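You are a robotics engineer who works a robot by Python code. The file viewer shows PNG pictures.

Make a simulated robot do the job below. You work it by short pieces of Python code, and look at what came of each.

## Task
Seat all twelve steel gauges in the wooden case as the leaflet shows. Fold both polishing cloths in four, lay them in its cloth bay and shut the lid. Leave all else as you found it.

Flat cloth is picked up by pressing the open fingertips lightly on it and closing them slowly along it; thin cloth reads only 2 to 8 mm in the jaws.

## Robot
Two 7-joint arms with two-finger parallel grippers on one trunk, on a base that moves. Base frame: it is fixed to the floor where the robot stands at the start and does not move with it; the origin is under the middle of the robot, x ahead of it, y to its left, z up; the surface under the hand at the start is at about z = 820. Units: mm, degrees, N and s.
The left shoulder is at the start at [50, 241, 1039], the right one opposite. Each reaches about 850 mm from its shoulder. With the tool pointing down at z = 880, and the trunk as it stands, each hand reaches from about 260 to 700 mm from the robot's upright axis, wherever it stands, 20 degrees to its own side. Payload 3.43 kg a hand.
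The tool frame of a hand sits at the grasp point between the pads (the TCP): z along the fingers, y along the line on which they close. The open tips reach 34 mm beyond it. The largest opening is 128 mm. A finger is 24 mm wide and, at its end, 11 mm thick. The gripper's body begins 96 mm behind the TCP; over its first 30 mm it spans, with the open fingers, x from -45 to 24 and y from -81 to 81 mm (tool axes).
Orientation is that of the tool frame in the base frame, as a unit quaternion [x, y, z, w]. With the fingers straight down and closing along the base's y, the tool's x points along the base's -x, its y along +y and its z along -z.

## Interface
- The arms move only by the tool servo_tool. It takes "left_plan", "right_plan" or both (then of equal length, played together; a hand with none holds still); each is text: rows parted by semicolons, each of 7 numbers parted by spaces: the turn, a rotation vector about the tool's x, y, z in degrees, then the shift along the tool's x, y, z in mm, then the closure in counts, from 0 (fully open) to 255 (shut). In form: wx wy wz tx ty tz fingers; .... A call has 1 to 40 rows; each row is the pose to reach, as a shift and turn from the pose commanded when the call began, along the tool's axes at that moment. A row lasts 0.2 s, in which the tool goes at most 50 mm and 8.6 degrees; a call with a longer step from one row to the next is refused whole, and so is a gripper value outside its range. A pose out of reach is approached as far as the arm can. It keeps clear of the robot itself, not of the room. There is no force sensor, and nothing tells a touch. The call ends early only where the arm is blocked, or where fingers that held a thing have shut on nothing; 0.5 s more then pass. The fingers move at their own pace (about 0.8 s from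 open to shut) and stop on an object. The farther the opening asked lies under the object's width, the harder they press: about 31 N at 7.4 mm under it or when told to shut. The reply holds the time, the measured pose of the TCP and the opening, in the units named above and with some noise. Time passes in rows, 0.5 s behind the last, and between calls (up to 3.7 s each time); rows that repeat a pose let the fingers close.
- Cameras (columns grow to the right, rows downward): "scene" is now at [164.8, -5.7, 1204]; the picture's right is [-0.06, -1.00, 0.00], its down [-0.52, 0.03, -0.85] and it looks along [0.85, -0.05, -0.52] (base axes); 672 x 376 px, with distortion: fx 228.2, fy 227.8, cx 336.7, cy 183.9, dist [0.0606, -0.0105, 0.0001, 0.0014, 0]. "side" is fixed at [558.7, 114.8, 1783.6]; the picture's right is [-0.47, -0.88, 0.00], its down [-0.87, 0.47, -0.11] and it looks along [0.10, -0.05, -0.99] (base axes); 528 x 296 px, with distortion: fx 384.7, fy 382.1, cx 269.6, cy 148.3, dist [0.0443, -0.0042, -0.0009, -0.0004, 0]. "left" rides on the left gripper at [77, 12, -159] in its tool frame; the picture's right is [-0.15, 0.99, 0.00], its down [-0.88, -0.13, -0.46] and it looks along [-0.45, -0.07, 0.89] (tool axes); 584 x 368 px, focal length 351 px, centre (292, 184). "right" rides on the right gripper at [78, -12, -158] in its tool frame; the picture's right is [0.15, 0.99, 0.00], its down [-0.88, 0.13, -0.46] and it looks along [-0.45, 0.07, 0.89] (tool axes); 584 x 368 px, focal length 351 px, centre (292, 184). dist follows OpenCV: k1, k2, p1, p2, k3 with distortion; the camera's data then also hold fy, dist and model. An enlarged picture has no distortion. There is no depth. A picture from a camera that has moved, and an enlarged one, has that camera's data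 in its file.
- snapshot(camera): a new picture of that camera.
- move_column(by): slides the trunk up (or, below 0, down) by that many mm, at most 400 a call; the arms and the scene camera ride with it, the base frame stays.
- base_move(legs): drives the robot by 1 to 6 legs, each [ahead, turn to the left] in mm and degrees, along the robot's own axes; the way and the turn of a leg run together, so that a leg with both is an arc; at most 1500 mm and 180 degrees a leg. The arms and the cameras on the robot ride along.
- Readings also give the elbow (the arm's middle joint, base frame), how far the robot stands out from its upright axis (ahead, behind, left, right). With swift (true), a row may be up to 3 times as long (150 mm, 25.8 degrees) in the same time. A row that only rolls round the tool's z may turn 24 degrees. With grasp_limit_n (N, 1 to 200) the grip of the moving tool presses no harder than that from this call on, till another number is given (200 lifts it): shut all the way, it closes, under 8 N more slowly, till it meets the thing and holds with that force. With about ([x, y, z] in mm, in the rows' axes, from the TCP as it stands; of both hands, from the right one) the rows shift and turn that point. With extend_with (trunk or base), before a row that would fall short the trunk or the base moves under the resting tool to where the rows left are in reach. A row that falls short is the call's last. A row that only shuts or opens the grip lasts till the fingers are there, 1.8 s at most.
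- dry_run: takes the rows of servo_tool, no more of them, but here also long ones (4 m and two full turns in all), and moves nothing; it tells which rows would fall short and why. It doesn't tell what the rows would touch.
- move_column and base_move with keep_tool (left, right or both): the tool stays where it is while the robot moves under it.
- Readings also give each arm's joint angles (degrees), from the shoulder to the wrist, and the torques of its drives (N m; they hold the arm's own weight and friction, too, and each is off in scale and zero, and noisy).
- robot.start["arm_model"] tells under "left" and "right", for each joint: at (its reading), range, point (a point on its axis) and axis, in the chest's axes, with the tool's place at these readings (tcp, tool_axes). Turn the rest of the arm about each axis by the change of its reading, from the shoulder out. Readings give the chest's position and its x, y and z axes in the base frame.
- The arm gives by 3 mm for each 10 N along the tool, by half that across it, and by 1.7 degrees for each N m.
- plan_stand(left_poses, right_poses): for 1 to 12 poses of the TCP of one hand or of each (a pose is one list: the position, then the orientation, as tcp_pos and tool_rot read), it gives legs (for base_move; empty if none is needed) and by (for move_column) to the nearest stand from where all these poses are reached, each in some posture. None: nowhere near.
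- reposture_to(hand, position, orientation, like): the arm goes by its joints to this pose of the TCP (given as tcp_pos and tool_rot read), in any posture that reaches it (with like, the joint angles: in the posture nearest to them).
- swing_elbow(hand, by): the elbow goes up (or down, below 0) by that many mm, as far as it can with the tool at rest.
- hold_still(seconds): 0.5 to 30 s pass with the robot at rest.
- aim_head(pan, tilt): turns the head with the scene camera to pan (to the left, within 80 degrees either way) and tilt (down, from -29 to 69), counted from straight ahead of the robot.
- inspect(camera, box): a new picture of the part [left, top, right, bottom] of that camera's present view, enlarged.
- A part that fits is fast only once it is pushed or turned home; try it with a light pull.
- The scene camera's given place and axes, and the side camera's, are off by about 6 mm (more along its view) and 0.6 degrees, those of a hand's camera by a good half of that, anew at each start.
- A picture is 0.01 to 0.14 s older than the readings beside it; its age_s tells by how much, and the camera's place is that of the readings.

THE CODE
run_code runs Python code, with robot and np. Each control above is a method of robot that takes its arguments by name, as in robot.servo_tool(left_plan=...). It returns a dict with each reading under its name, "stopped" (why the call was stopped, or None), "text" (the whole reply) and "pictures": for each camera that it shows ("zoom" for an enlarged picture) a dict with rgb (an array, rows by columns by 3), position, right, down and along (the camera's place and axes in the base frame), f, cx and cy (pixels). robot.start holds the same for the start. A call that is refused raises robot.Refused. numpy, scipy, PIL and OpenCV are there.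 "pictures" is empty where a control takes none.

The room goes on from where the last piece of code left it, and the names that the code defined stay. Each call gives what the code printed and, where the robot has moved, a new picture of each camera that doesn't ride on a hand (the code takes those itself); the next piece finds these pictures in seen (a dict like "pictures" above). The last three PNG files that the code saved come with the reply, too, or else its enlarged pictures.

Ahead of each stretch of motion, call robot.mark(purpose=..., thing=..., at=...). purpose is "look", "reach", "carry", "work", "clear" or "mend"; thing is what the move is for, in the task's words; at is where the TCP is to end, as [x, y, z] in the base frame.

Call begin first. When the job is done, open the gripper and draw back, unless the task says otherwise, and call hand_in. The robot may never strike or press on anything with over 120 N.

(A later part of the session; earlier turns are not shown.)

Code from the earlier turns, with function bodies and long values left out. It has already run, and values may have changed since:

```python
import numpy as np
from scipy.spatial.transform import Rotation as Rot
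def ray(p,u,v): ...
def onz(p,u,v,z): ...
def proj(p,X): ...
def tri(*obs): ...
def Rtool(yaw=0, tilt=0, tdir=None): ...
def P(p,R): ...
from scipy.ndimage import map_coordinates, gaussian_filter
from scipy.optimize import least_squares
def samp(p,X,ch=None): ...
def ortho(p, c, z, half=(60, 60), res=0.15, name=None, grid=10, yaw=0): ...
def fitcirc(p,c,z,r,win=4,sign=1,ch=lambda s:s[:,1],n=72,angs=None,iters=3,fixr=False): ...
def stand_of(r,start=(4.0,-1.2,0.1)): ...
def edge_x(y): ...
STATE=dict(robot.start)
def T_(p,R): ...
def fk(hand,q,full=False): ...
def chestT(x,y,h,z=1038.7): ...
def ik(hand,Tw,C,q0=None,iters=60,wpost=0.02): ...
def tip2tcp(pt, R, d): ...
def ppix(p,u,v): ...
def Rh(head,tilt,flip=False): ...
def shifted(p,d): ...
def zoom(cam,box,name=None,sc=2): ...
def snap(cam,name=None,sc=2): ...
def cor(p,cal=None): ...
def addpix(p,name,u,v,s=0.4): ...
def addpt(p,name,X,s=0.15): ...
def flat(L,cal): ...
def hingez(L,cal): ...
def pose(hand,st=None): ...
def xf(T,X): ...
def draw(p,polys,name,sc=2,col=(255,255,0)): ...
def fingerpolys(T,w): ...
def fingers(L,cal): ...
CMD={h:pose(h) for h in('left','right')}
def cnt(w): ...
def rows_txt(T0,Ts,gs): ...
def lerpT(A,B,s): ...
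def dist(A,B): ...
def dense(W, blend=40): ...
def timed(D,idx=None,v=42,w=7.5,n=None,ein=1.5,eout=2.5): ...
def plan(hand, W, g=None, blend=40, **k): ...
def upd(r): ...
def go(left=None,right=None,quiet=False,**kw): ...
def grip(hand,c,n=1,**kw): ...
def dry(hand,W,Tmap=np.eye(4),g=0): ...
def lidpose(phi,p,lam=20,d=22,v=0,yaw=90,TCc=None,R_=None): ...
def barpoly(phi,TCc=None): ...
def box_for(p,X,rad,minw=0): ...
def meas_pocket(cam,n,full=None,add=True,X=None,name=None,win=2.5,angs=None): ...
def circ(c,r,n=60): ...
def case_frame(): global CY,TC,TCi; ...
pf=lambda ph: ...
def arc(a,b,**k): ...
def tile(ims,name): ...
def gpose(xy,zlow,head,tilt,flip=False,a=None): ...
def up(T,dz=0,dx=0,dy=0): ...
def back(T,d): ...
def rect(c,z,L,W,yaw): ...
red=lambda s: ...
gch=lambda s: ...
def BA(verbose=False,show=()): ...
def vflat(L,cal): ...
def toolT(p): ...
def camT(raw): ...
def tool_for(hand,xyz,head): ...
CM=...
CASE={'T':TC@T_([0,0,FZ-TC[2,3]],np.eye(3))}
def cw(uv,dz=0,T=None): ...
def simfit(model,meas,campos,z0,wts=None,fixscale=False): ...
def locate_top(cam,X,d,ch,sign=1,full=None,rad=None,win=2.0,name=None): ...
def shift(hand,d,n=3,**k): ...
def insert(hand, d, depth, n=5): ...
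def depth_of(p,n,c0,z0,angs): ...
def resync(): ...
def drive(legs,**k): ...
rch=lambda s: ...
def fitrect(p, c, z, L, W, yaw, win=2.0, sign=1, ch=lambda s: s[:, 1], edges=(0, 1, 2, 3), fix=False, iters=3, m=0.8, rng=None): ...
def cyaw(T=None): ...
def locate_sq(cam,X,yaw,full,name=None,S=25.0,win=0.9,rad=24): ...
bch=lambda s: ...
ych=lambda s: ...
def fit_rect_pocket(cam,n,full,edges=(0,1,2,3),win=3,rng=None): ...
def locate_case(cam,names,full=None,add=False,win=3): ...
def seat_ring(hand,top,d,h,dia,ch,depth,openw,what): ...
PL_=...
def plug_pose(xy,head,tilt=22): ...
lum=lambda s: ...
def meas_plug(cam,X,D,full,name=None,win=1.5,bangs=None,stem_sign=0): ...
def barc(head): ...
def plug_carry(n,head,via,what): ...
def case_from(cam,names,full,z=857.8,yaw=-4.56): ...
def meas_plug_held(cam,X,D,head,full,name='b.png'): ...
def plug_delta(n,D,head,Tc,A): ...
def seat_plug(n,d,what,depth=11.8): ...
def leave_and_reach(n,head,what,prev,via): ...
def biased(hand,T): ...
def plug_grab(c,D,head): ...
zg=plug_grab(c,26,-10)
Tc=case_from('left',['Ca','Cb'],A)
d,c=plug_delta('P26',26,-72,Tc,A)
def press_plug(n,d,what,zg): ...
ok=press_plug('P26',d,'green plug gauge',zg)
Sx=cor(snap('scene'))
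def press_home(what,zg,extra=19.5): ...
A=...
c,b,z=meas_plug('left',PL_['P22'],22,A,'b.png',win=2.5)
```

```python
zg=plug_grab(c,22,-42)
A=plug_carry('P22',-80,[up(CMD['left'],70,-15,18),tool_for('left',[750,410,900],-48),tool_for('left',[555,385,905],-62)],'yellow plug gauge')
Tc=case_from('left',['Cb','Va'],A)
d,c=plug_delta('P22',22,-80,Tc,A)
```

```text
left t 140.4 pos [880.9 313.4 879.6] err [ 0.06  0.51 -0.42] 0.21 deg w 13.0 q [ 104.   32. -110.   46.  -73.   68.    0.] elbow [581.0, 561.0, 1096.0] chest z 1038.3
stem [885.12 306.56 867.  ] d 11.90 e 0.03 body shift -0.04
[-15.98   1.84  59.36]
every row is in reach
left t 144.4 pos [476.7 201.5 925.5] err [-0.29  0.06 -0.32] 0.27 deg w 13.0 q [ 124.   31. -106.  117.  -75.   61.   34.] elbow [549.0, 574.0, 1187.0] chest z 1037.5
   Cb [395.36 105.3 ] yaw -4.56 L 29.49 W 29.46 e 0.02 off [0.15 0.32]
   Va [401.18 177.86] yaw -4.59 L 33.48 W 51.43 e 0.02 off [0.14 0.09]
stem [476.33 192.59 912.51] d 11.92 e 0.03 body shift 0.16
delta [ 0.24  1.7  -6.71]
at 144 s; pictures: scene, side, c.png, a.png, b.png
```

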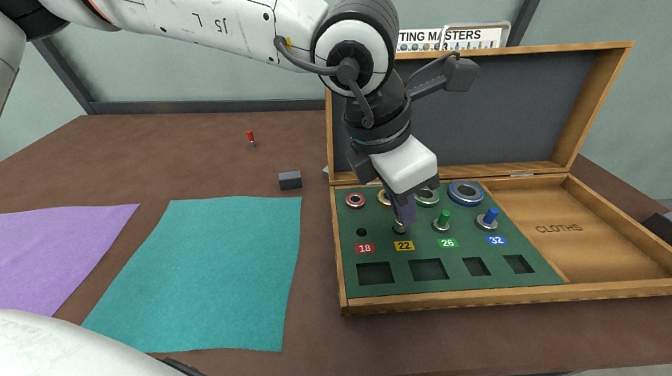

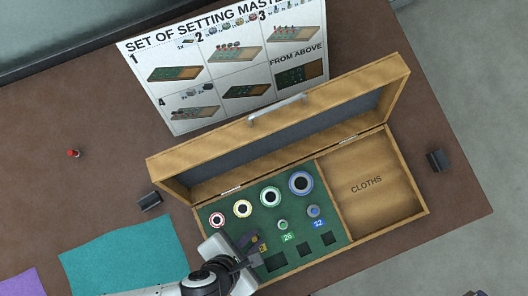

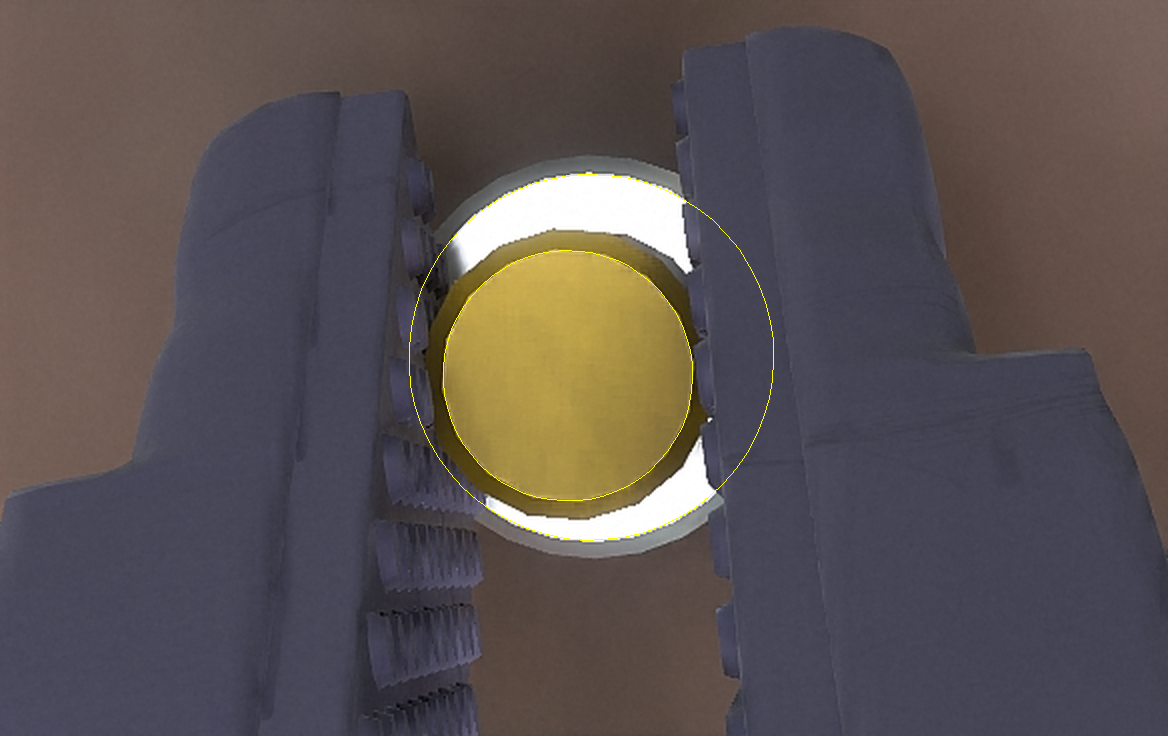

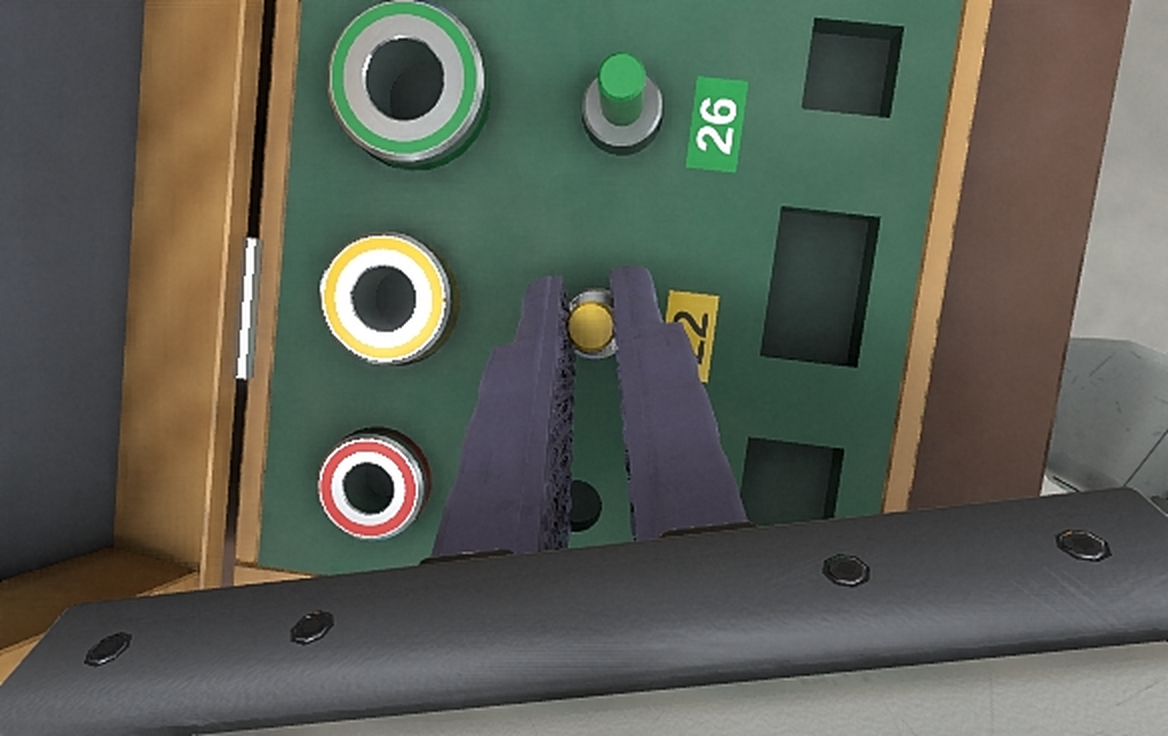

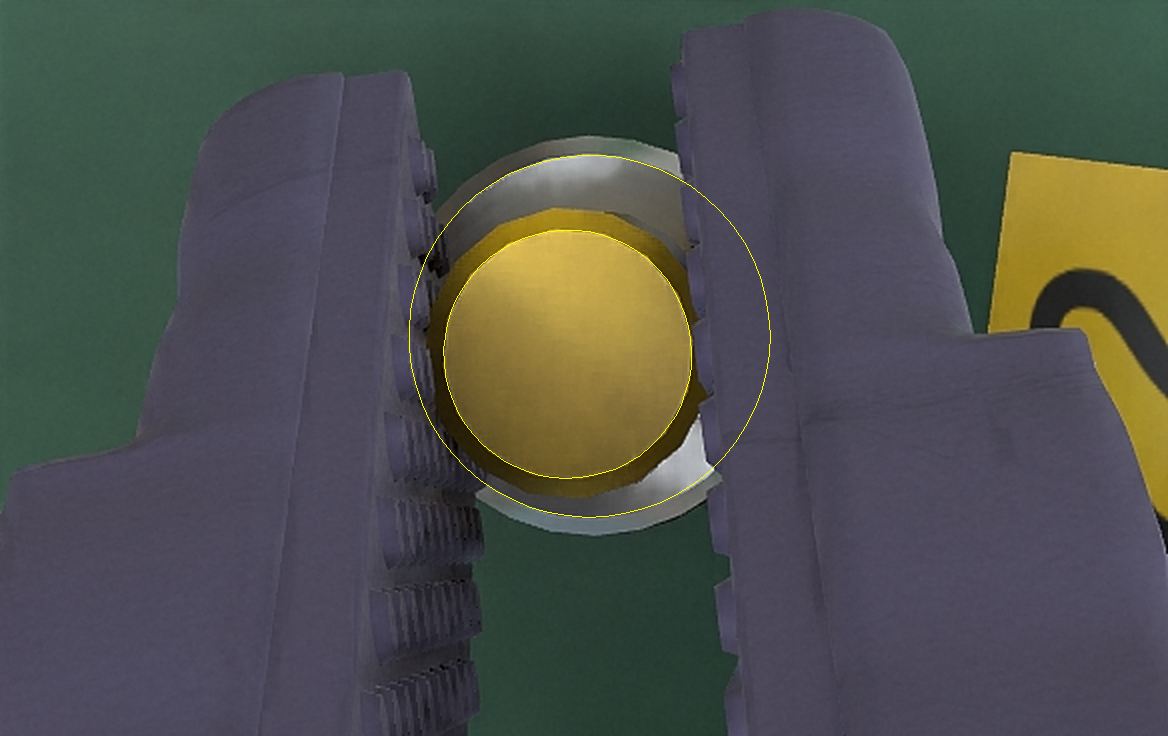

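```python
def enter_plug(d):
    zin=STATE['left_tcp_pos'][2]+d[2]
    insert('left',d,5.5,n=4); got=zin-STATE['left_tcp_pos'][2]; print('entered',round(got,2)); return got
CASE['T']=Tc
if enter_plug(d)>1.8: print(press_home('yellow plug gauge',zg,20))
Sx=cor(snap('scene')); Bz=cor(zoom('scene',box_for(Sx,cw(CM['P22'],12),45),'b.png'))
```

```text
left t 145.5 pos [477.2 203.3 916.9] err [-0.03  0.16  3.29] 0.45 deg w 13.0 q [ 123.   32. -107.  118.  -77.   60.   35.] elbow [551.0, 575.0, 1184.0] chest z 1037.6
entered 1.89
left t 146.7 pos [477.  202.7 906.4] err [-0.23 -0.44 12.79] 1.34 deg w 13.0 q [ 122.   32. -108.  119.  -80.   58.   37.] elbow [553.0, 575.0, 1178.0] chest z 1037.7
over table level 26.8 force 43
left t 147.7 pos [477.4 202.2 906.4] err [ 0.17 -0.94 -3.2 ] 0.68 deg w 13.0 q [ 123.   31. -108.  119.  -78.   58.   36.] elbow [551.0, 574.0, 1182.0] chest z 1037.5
pull: rose 0.0
True
at 148 s; pictures: scene, side, b.png
```

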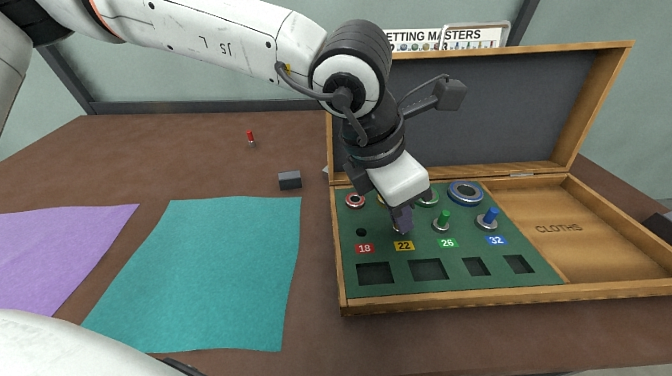

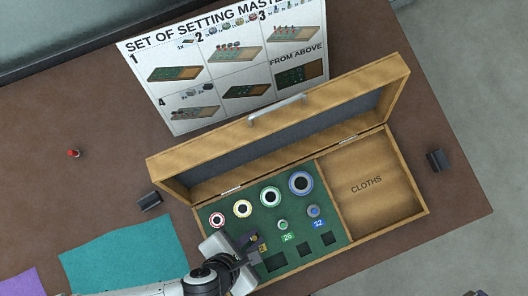

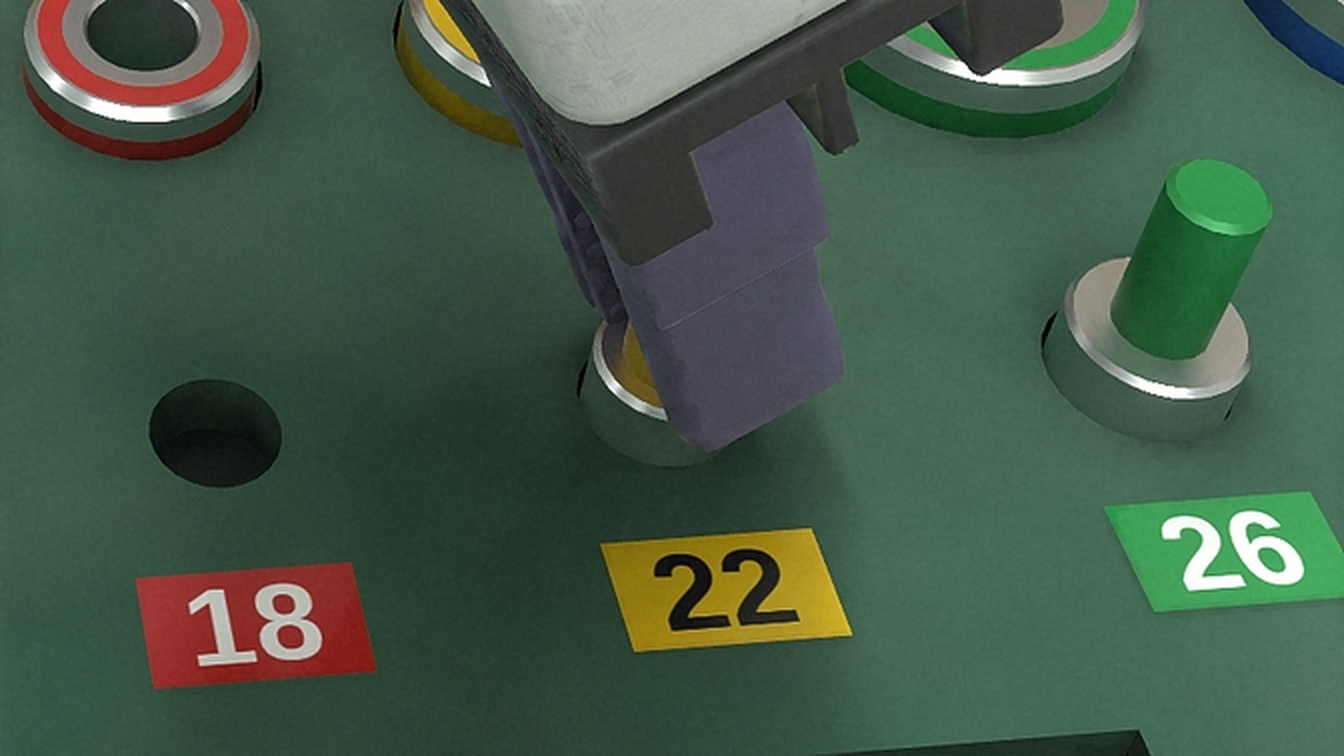

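```python
A=leave_and_reach('P18',-15,'red plug gauge','yellow plug gauge',[gpose((570,405),925,-55,22,True)])
c,b,z=meas_plug('left',PL_['P18'],18,A,'b.png',win=2.0)
```

```text
left t 152.1 pos [850.1 492.2 918.2] err [-0.74  1.05 -0.73] 0.31 deg w 37.8 q [ 122.   60. -119.   77.  -86.   73.   31.] elbow [540.0, 714.0, 1119.0] chest z 1038.1
stem [862.73 486.28 867.  ] d 11.90 e 0.03 body [862.74 486.65 839.  ] d 14.69 e 0.16 lean [-0.01 -0.37]
at 152 s; pictures: scene, side, a.png, b.png
```

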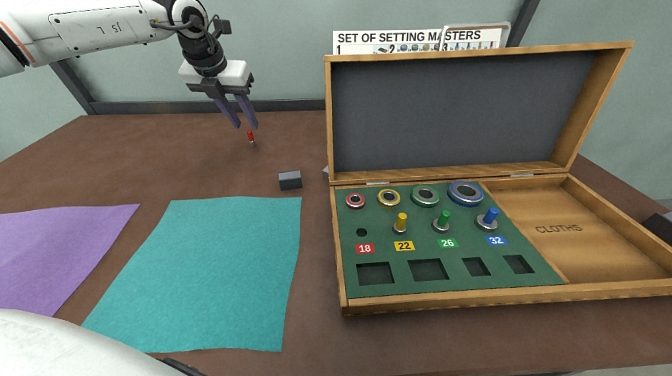

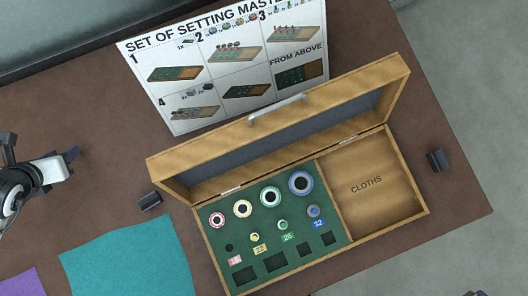

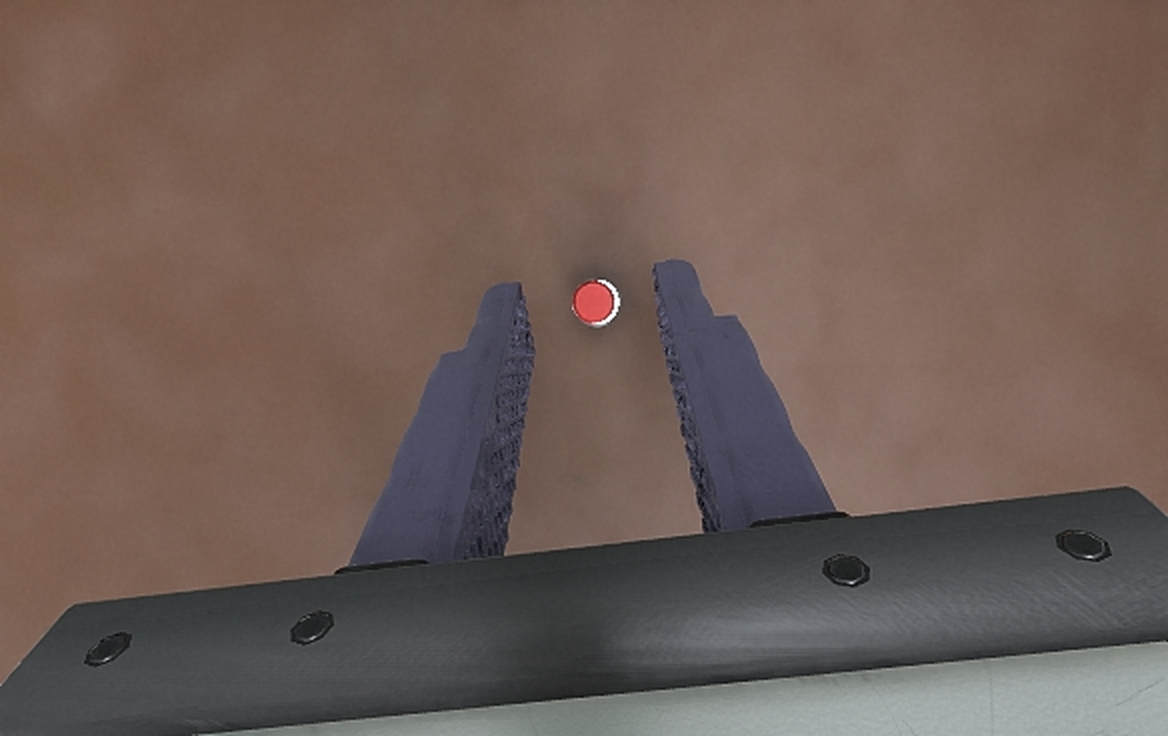

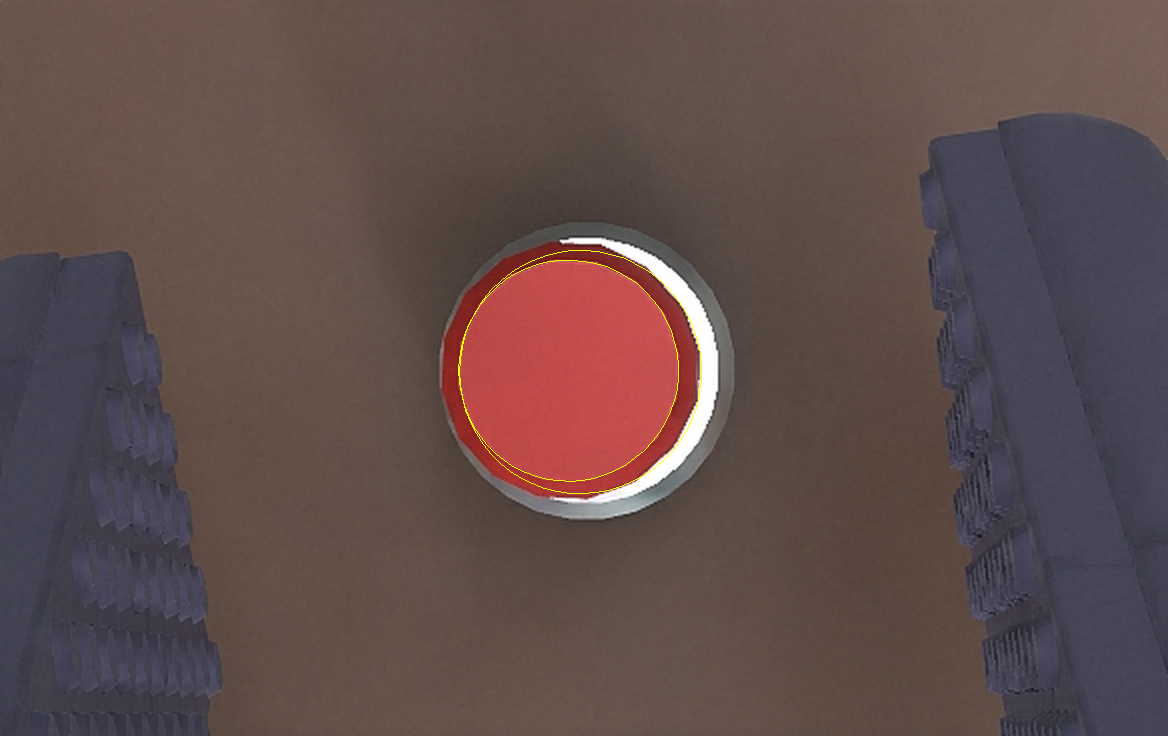

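```python
zg=plug_grab(c,18,-15)
A=plug_carry('P18',-88,[up(CMD['left'],80,-12,0),tool_for('left',[570,390,905],-66)],'red plug gauge')
Tc=case_from('left',['Va','Vb'],A)
d,c=plug_delta('P18',18,-88,Tc,A)
```

```text
left t 153.9 pos [856.1 490.7 879.3] err [-0.19  0.73 -0.72] 0.18 deg w 12.6 q [ 117.   60. -119.   77.  -87.   68.   32.] elbow [544.0, 712.0, 1105.9] chest z 1038.1
stem [862.97 486.75 867.  ] d 11.88 e 0.03 body shift -1.04
[-16.11   1.39  59.3 ]
every row is in reach
left t 157.4 pos [482.8 266.1 925.7] err [-0.11 -0.04 -0.12] 0.17 deg w 12.6 q [ 126.   45. -108.  126.  -72.   62.   21.] elbow [546.0, 647.0, 1172.0] chest z 1038.8
   Va [ 389.24 -571.97] yaw -4.36 L 33.50 W 1549.02 e 0.23 off [ -11.94 -749.94]
   Vb [407.5  257.73] yaw -4.56 L 33.49 W 51.44 e 0.02 off [0. 0.]
stem [481.35 256.78 912.69] d 11.95 e 0.03 body shift -0.96
delta [ 0.49  0.39 -6.89]
at 157 s; pictures: scene, side, c.png, a.png, b.png
```

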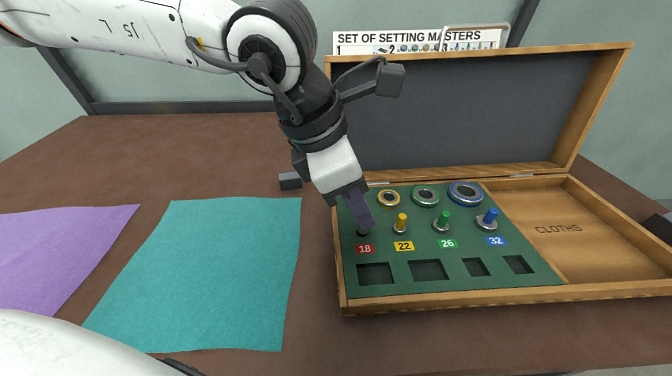

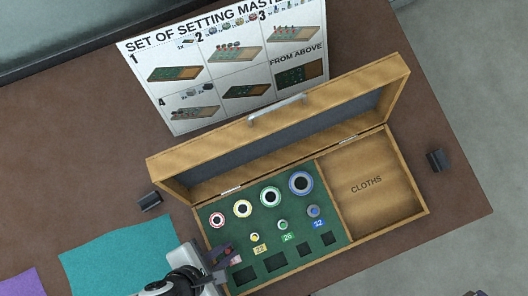

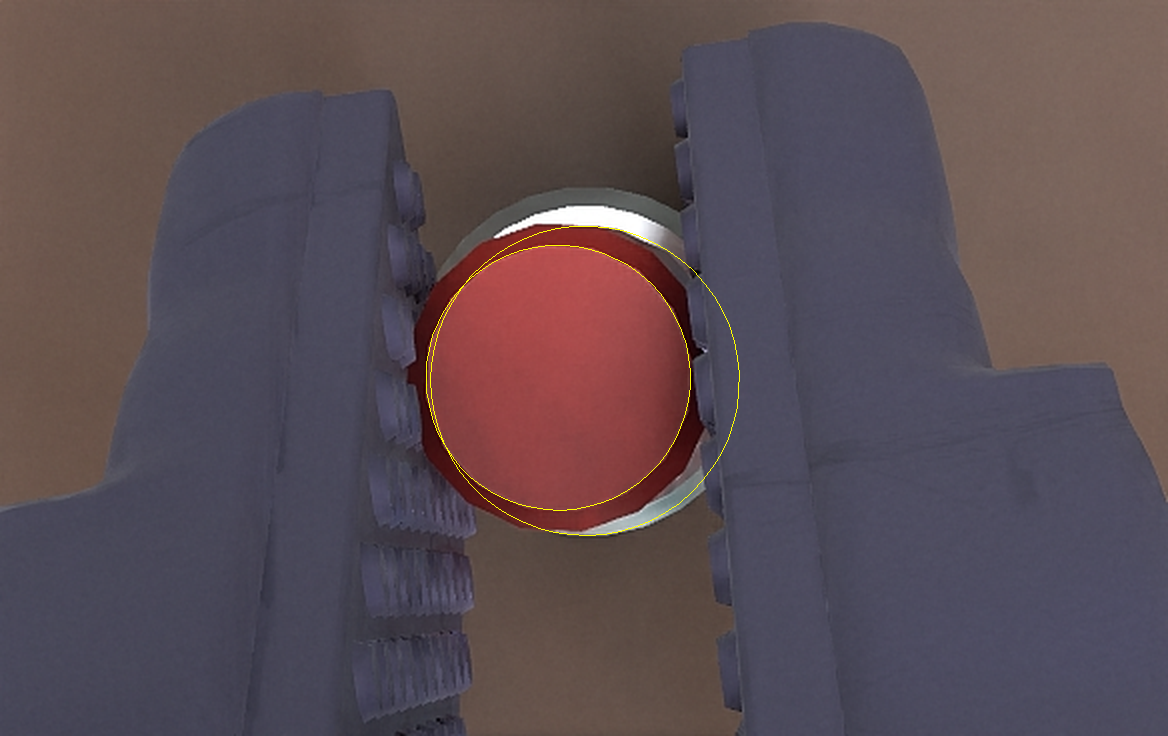

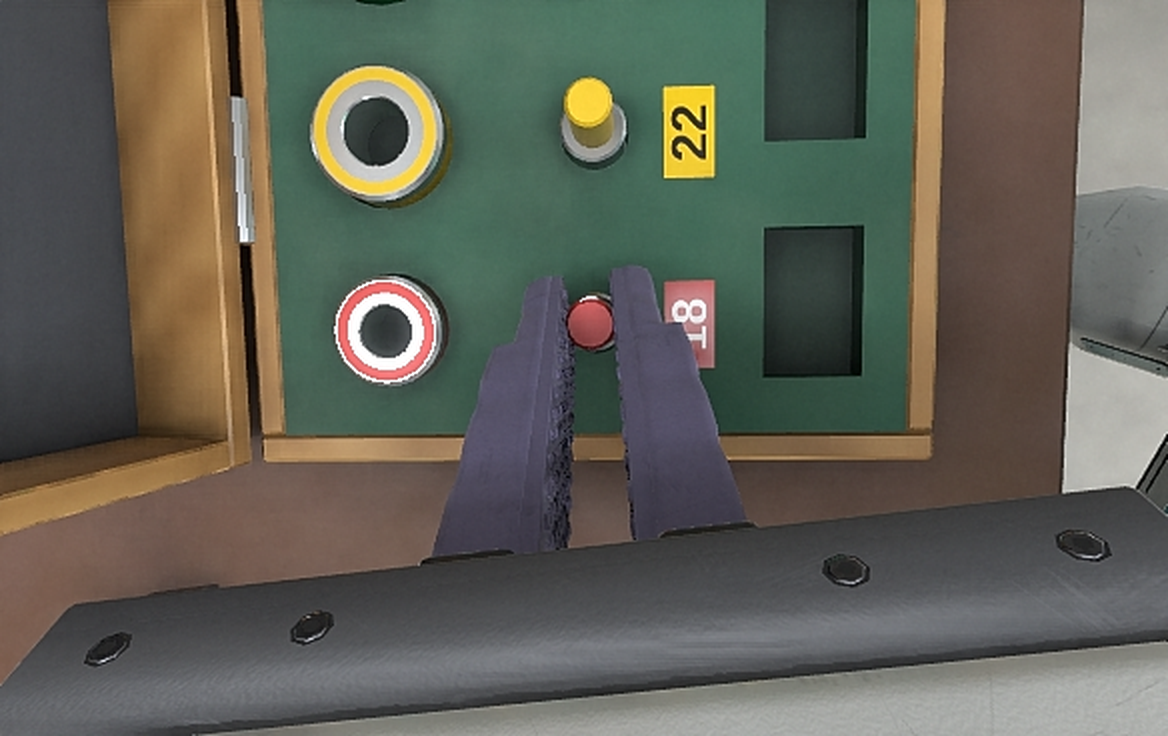

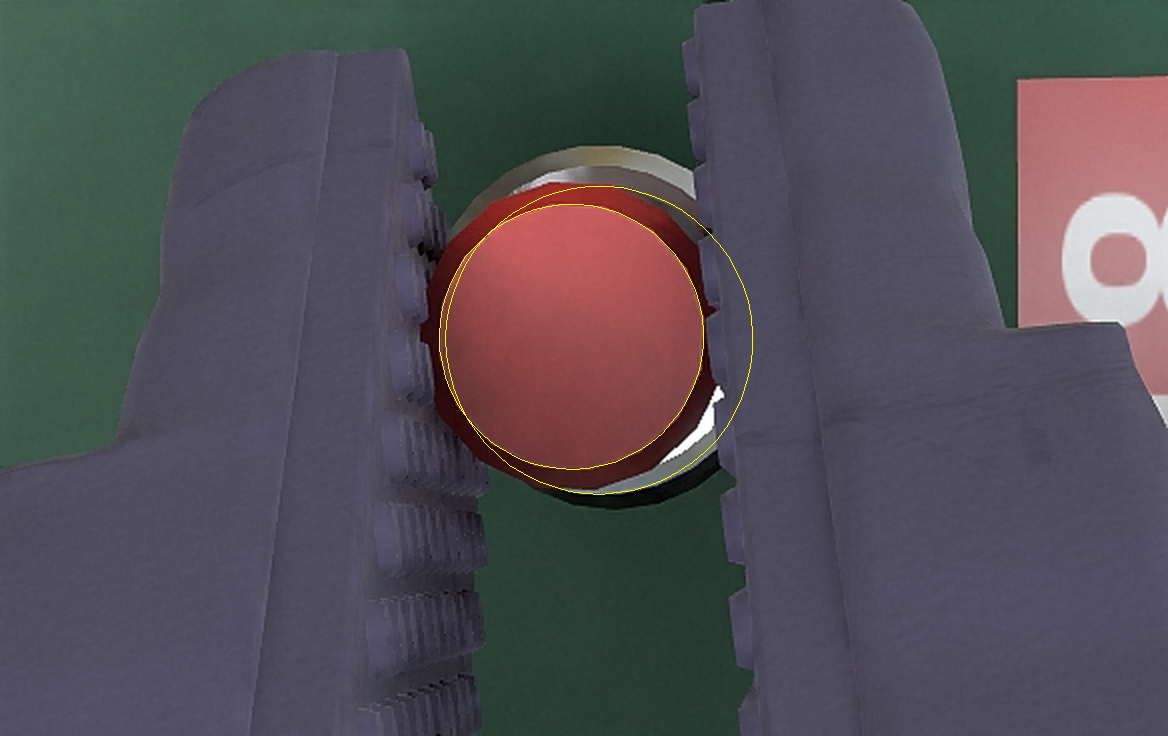

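```python
tgt=cw(CM['P18'],T=Tc); d=tgt-(c-[0,0,48]+np.array([0.035,-1,0])*0.15); print(d)
z=cor(zoom('left',box_for(A,c-[0,0,14],17))); draw(z,[circ(tgt,9.5),circ(c-[0,0,28],7.96)],'b.png')
```

```text
[ 0.43  2.18 -6.89]
at 157 s; pictures: b.png
```

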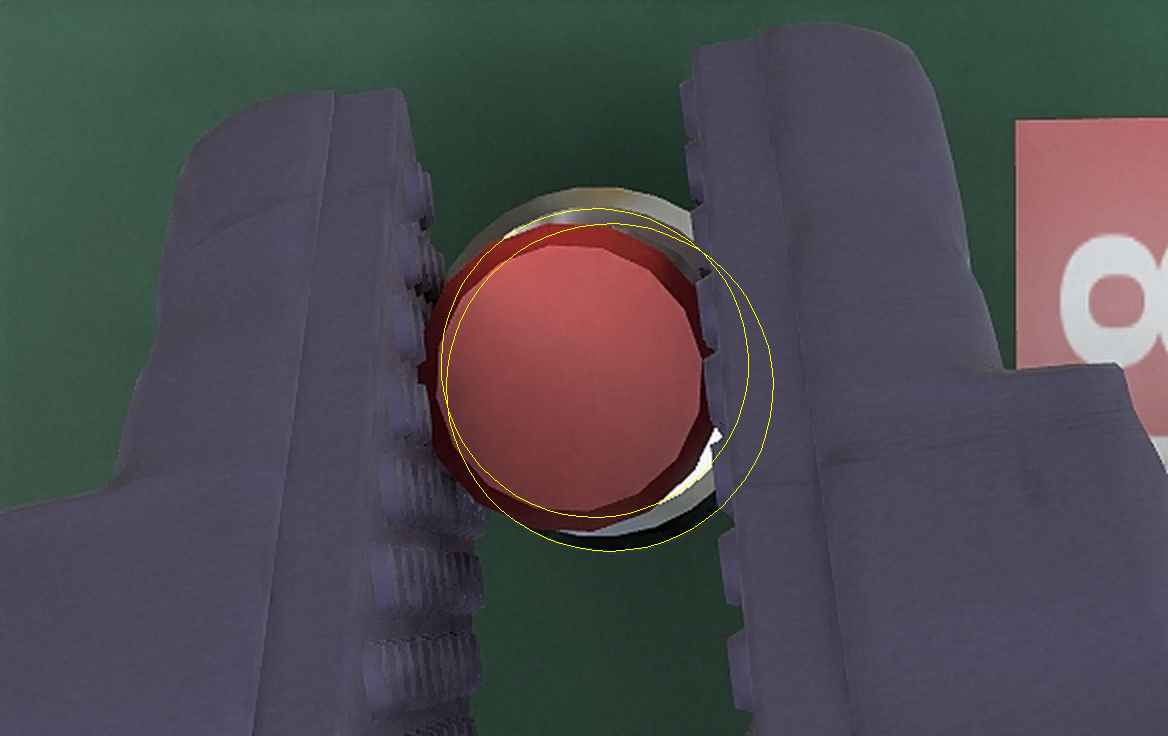

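```python
CASE['T']=Tc
if enter_plug(d)>1.6: print(press_home('red plug gauge',zg,20))
Sx=cor(snap('scene')); Bz=cor(zoom('scene',box_for(Sx,cw(CM['P18'],12),45),'b.png'))
Zv1=cor(zoom('side',[115,160,203,220])); ortho(Zv1,(682,335),850,(45,80),0.14,'a.png')
```

```text
left t 158.5 pos [483.3 268.6 916.6] err [-0.04  0.28  3.17] 0.57 deg w 12.6 q [ 126.   46. -109.  127.  -74.   61.   21.] elbow [548.0, 650.0, 1167.0] chest z 1038.9
entered 2.21
left t 159.7 pos [483.2 267.9 905.5] err [-0.14 -0.42 12.07] 1.32 deg w 12.6 q [ 124.   46. -110.  128.  -77.   59.   22.] elbow [550.0, 650.0, 1162.0] chest z 1039.0
over table level 26.2 force 40
left t 160.7 pos [483.4 267.5 905.7] err [ 0.06 -0.82 -3.  ] 0.48 deg w 12.6 q [ 124.   46. -109.  128.  -76.   60.   23.] elbow [550.0, 648.0, 1163.0] chest z 1038.4
pull: rose 0.2
True
at 161 s; pictures: scene, side, b.png, a.png
```

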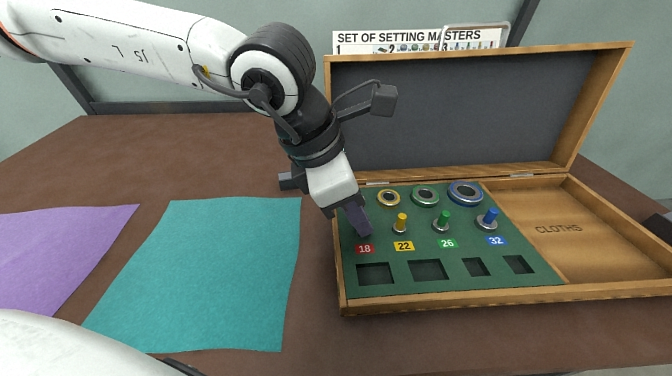

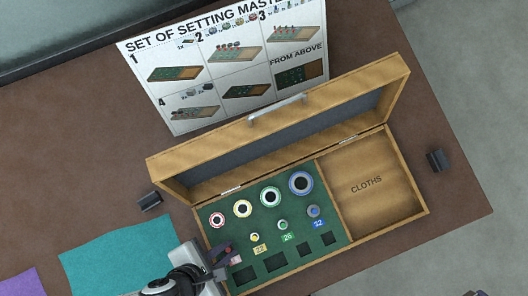

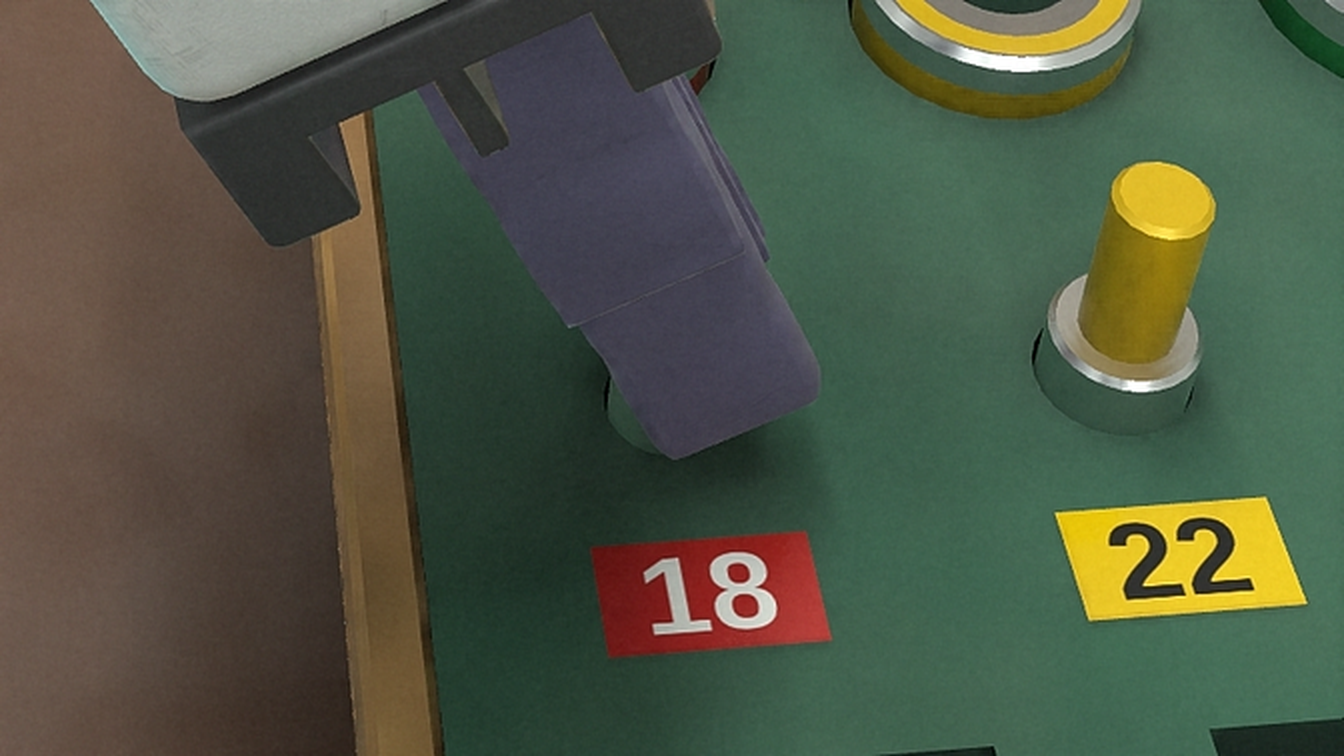

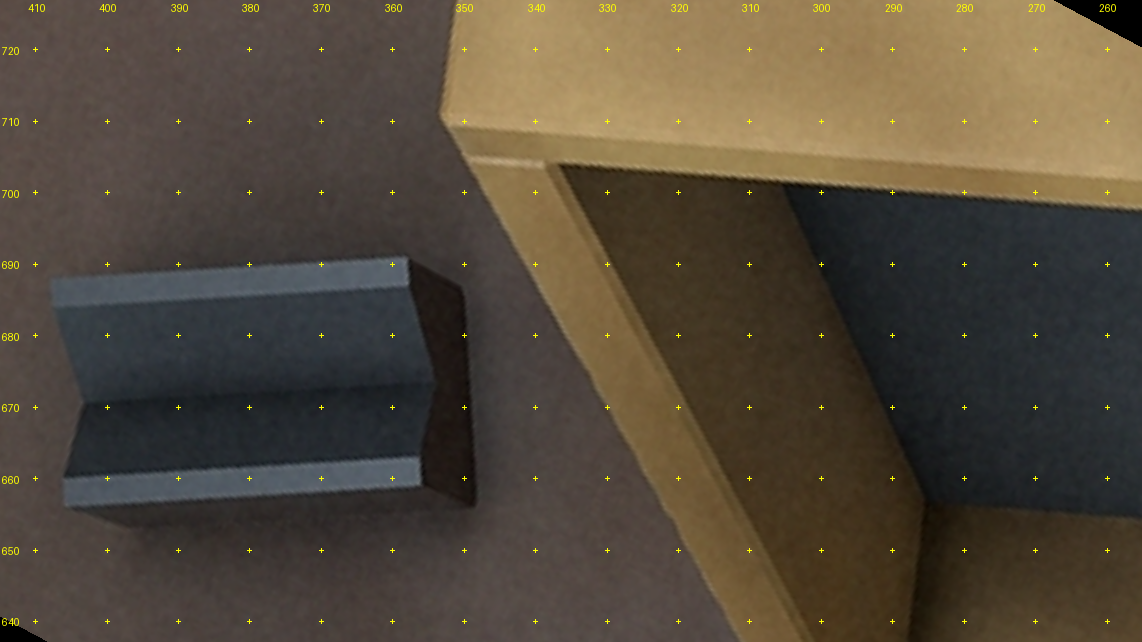

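```python
def vsegs(held=False):
    S=[]; H=32
    for s in(-1,1):
        for a,b in([(-24,-15),(15,24)] if held else [(-24,24)]): S.append(((a,16*s,H),(b,16*s,H)))
        S.append(((-24,12*s,H),(24,12*s,H)))
        for e in(-25,25):
            S.append(((e,12.6*s,H),(e,15.4*s,H))); S.append(((e,1*s,H-11),(e,11*s,H-1)))
    S.append(((-24,0,H-12),(24,0,H-12)))
    return S
def fit_edges(p,T0,segs,dof=(0,1,5),win=1.5,step=1.0,name=None,iters=4):
    Pm=[];Dm=[]
    for a,b in segs:
        a=np.array(a,float);b=np.array(b,float); L=np.linalg.norm(b-a)
        for s in np.linspace(0,1,max(3,int(L/step))): Pm.append(a+(b-a)*s); Dm.append((b-a)/L)
    Pm=np.array(Pm);Dm=np.array(Dm); img=gaussian_filter(p['rgb'].astype(float),(0.7,0.7,0)); h,w=img.shape[:2]
    def mk(x):
        q=np.zeros(6); q[list(dof)]=x; return T0@T_(q[:3],Rot.from_rotvec(np.radians(q[3:])))
    x=np.zeros(len(dof)); ppm=p['f']/np.linalg.norm(T0[:3,3]-p['position'])
    for it in range(iters):
        T=mk(x); uv=proj(p,xf(T,Pm)); t=proj(p,xf(T,Pm+Dm*.1))-uv; t/=np.linalg.norm(t,axis=1)[:,None]; n=np.c_[-t[:,1],t[:,0]]
        ss=np.arange(-win*ppm,win*ppm,0.2); Q=uv[:,None]+ss[None,:,None]*n[:,None]
        val=np.stack([map_coordinates(img[...,c],[Q[...,1]-.5,Q[...,0]-.5],order=1,mode='nearest') for c in range(3)],-1)
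        g=np.linalg.norm(np.gradient(gaussian_filter(val,(0,2,0),mode='nearest'),axis=1),axis=2); k=g.argmax(1); gm=g.max(1)
        ok=(gm>0.35)&(k>1)&(k<len(ss)-2)&(uv[:,0]>5)&(uv[:,0]<w-5)&(uv[:,1]>5)&(uv[:,1]<h-5); E=Q[np.arange(len(k)),k]
        f=least_squares(lambda x:((proj(p,xf(mk(x),Pm))-E)*n).sum(1)[ok]/ppm,x,loss='cauchy',f_scale=0.1); x=f.x; win=max(0.5,win*0.6)
    T=mk(x); e=float(np.median(np.abs(f.fun)))
    print('fit',T[:3,3],'ypr',Rot.from_matrix(T[:3,:3]).as_euler('ZYX',degrees=True),'e %.3f n %d/%d'%(e,ok.sum(),len(ok)))
    if name: draw(p,[xf(T,[a,b]) for a,b in segs],name)
    return T,e
def objT(xyz,yaw): return T_(xyz,Rot.from_euler('z',yaw,degrees=True))
robot.mark(purpose='clear',thing='red plug gauge',at=[float(a) for a in up(CMD['left'],45)[:3,3]])
T=up(CMD['left'],STATE['left_tcp_pos'][2]-CMD['left'][2,3]); go(left=([T,T],[cnt(38)]*2),quiet=True)
V1=np.array([671.8,380,819.]); Tg=biased('left',gpose(V1,819+16,-86.6,22,True)); Th=up(back(Tg,18),25)
W=[up(CMD['left'],50,0,15),gpose((590,385),915,-87,22,True),Th]
print(dry('left',W+[Tg]))
robot.mark(purpose='reach',thing='V-block gauge left of the lid',at=[float(a) for a in Tg[:3,3]])
go(left=plan('left',W,[None,cnt(54),None],blend=[22,60],v=42))
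A=cor(snap('left','a.png'))
z=cor(zoom('left',box_for(A,V1+[0,0,28],34)))
Tv,e=fit_edges(z,objT(V1,-86.6),vsegs(),dof=(0,1,2,5),win=2,name='b.png')
Sx=cor(snap('scene')); Bz=cor(zoom('scene',[335,170,515,260],'c.png'))
```

```text
every row is in reach
left t 163.8 pos [672.6 396.3 912.2] err [-0.18  0.81 -0.51] 0.26 deg w 53.6 q [ 122.   67. -112.  103.  -68.   74.  -23.] elbow [524.0, 747.0, 1104.0] chest z 1038.9
fit [671.19 381.22 817.27] ypr [-86.48   0.     0.  ] e 0.041 n 290/308
at 164 s; pictures: scene, side, a.png, b.png, c.png
```

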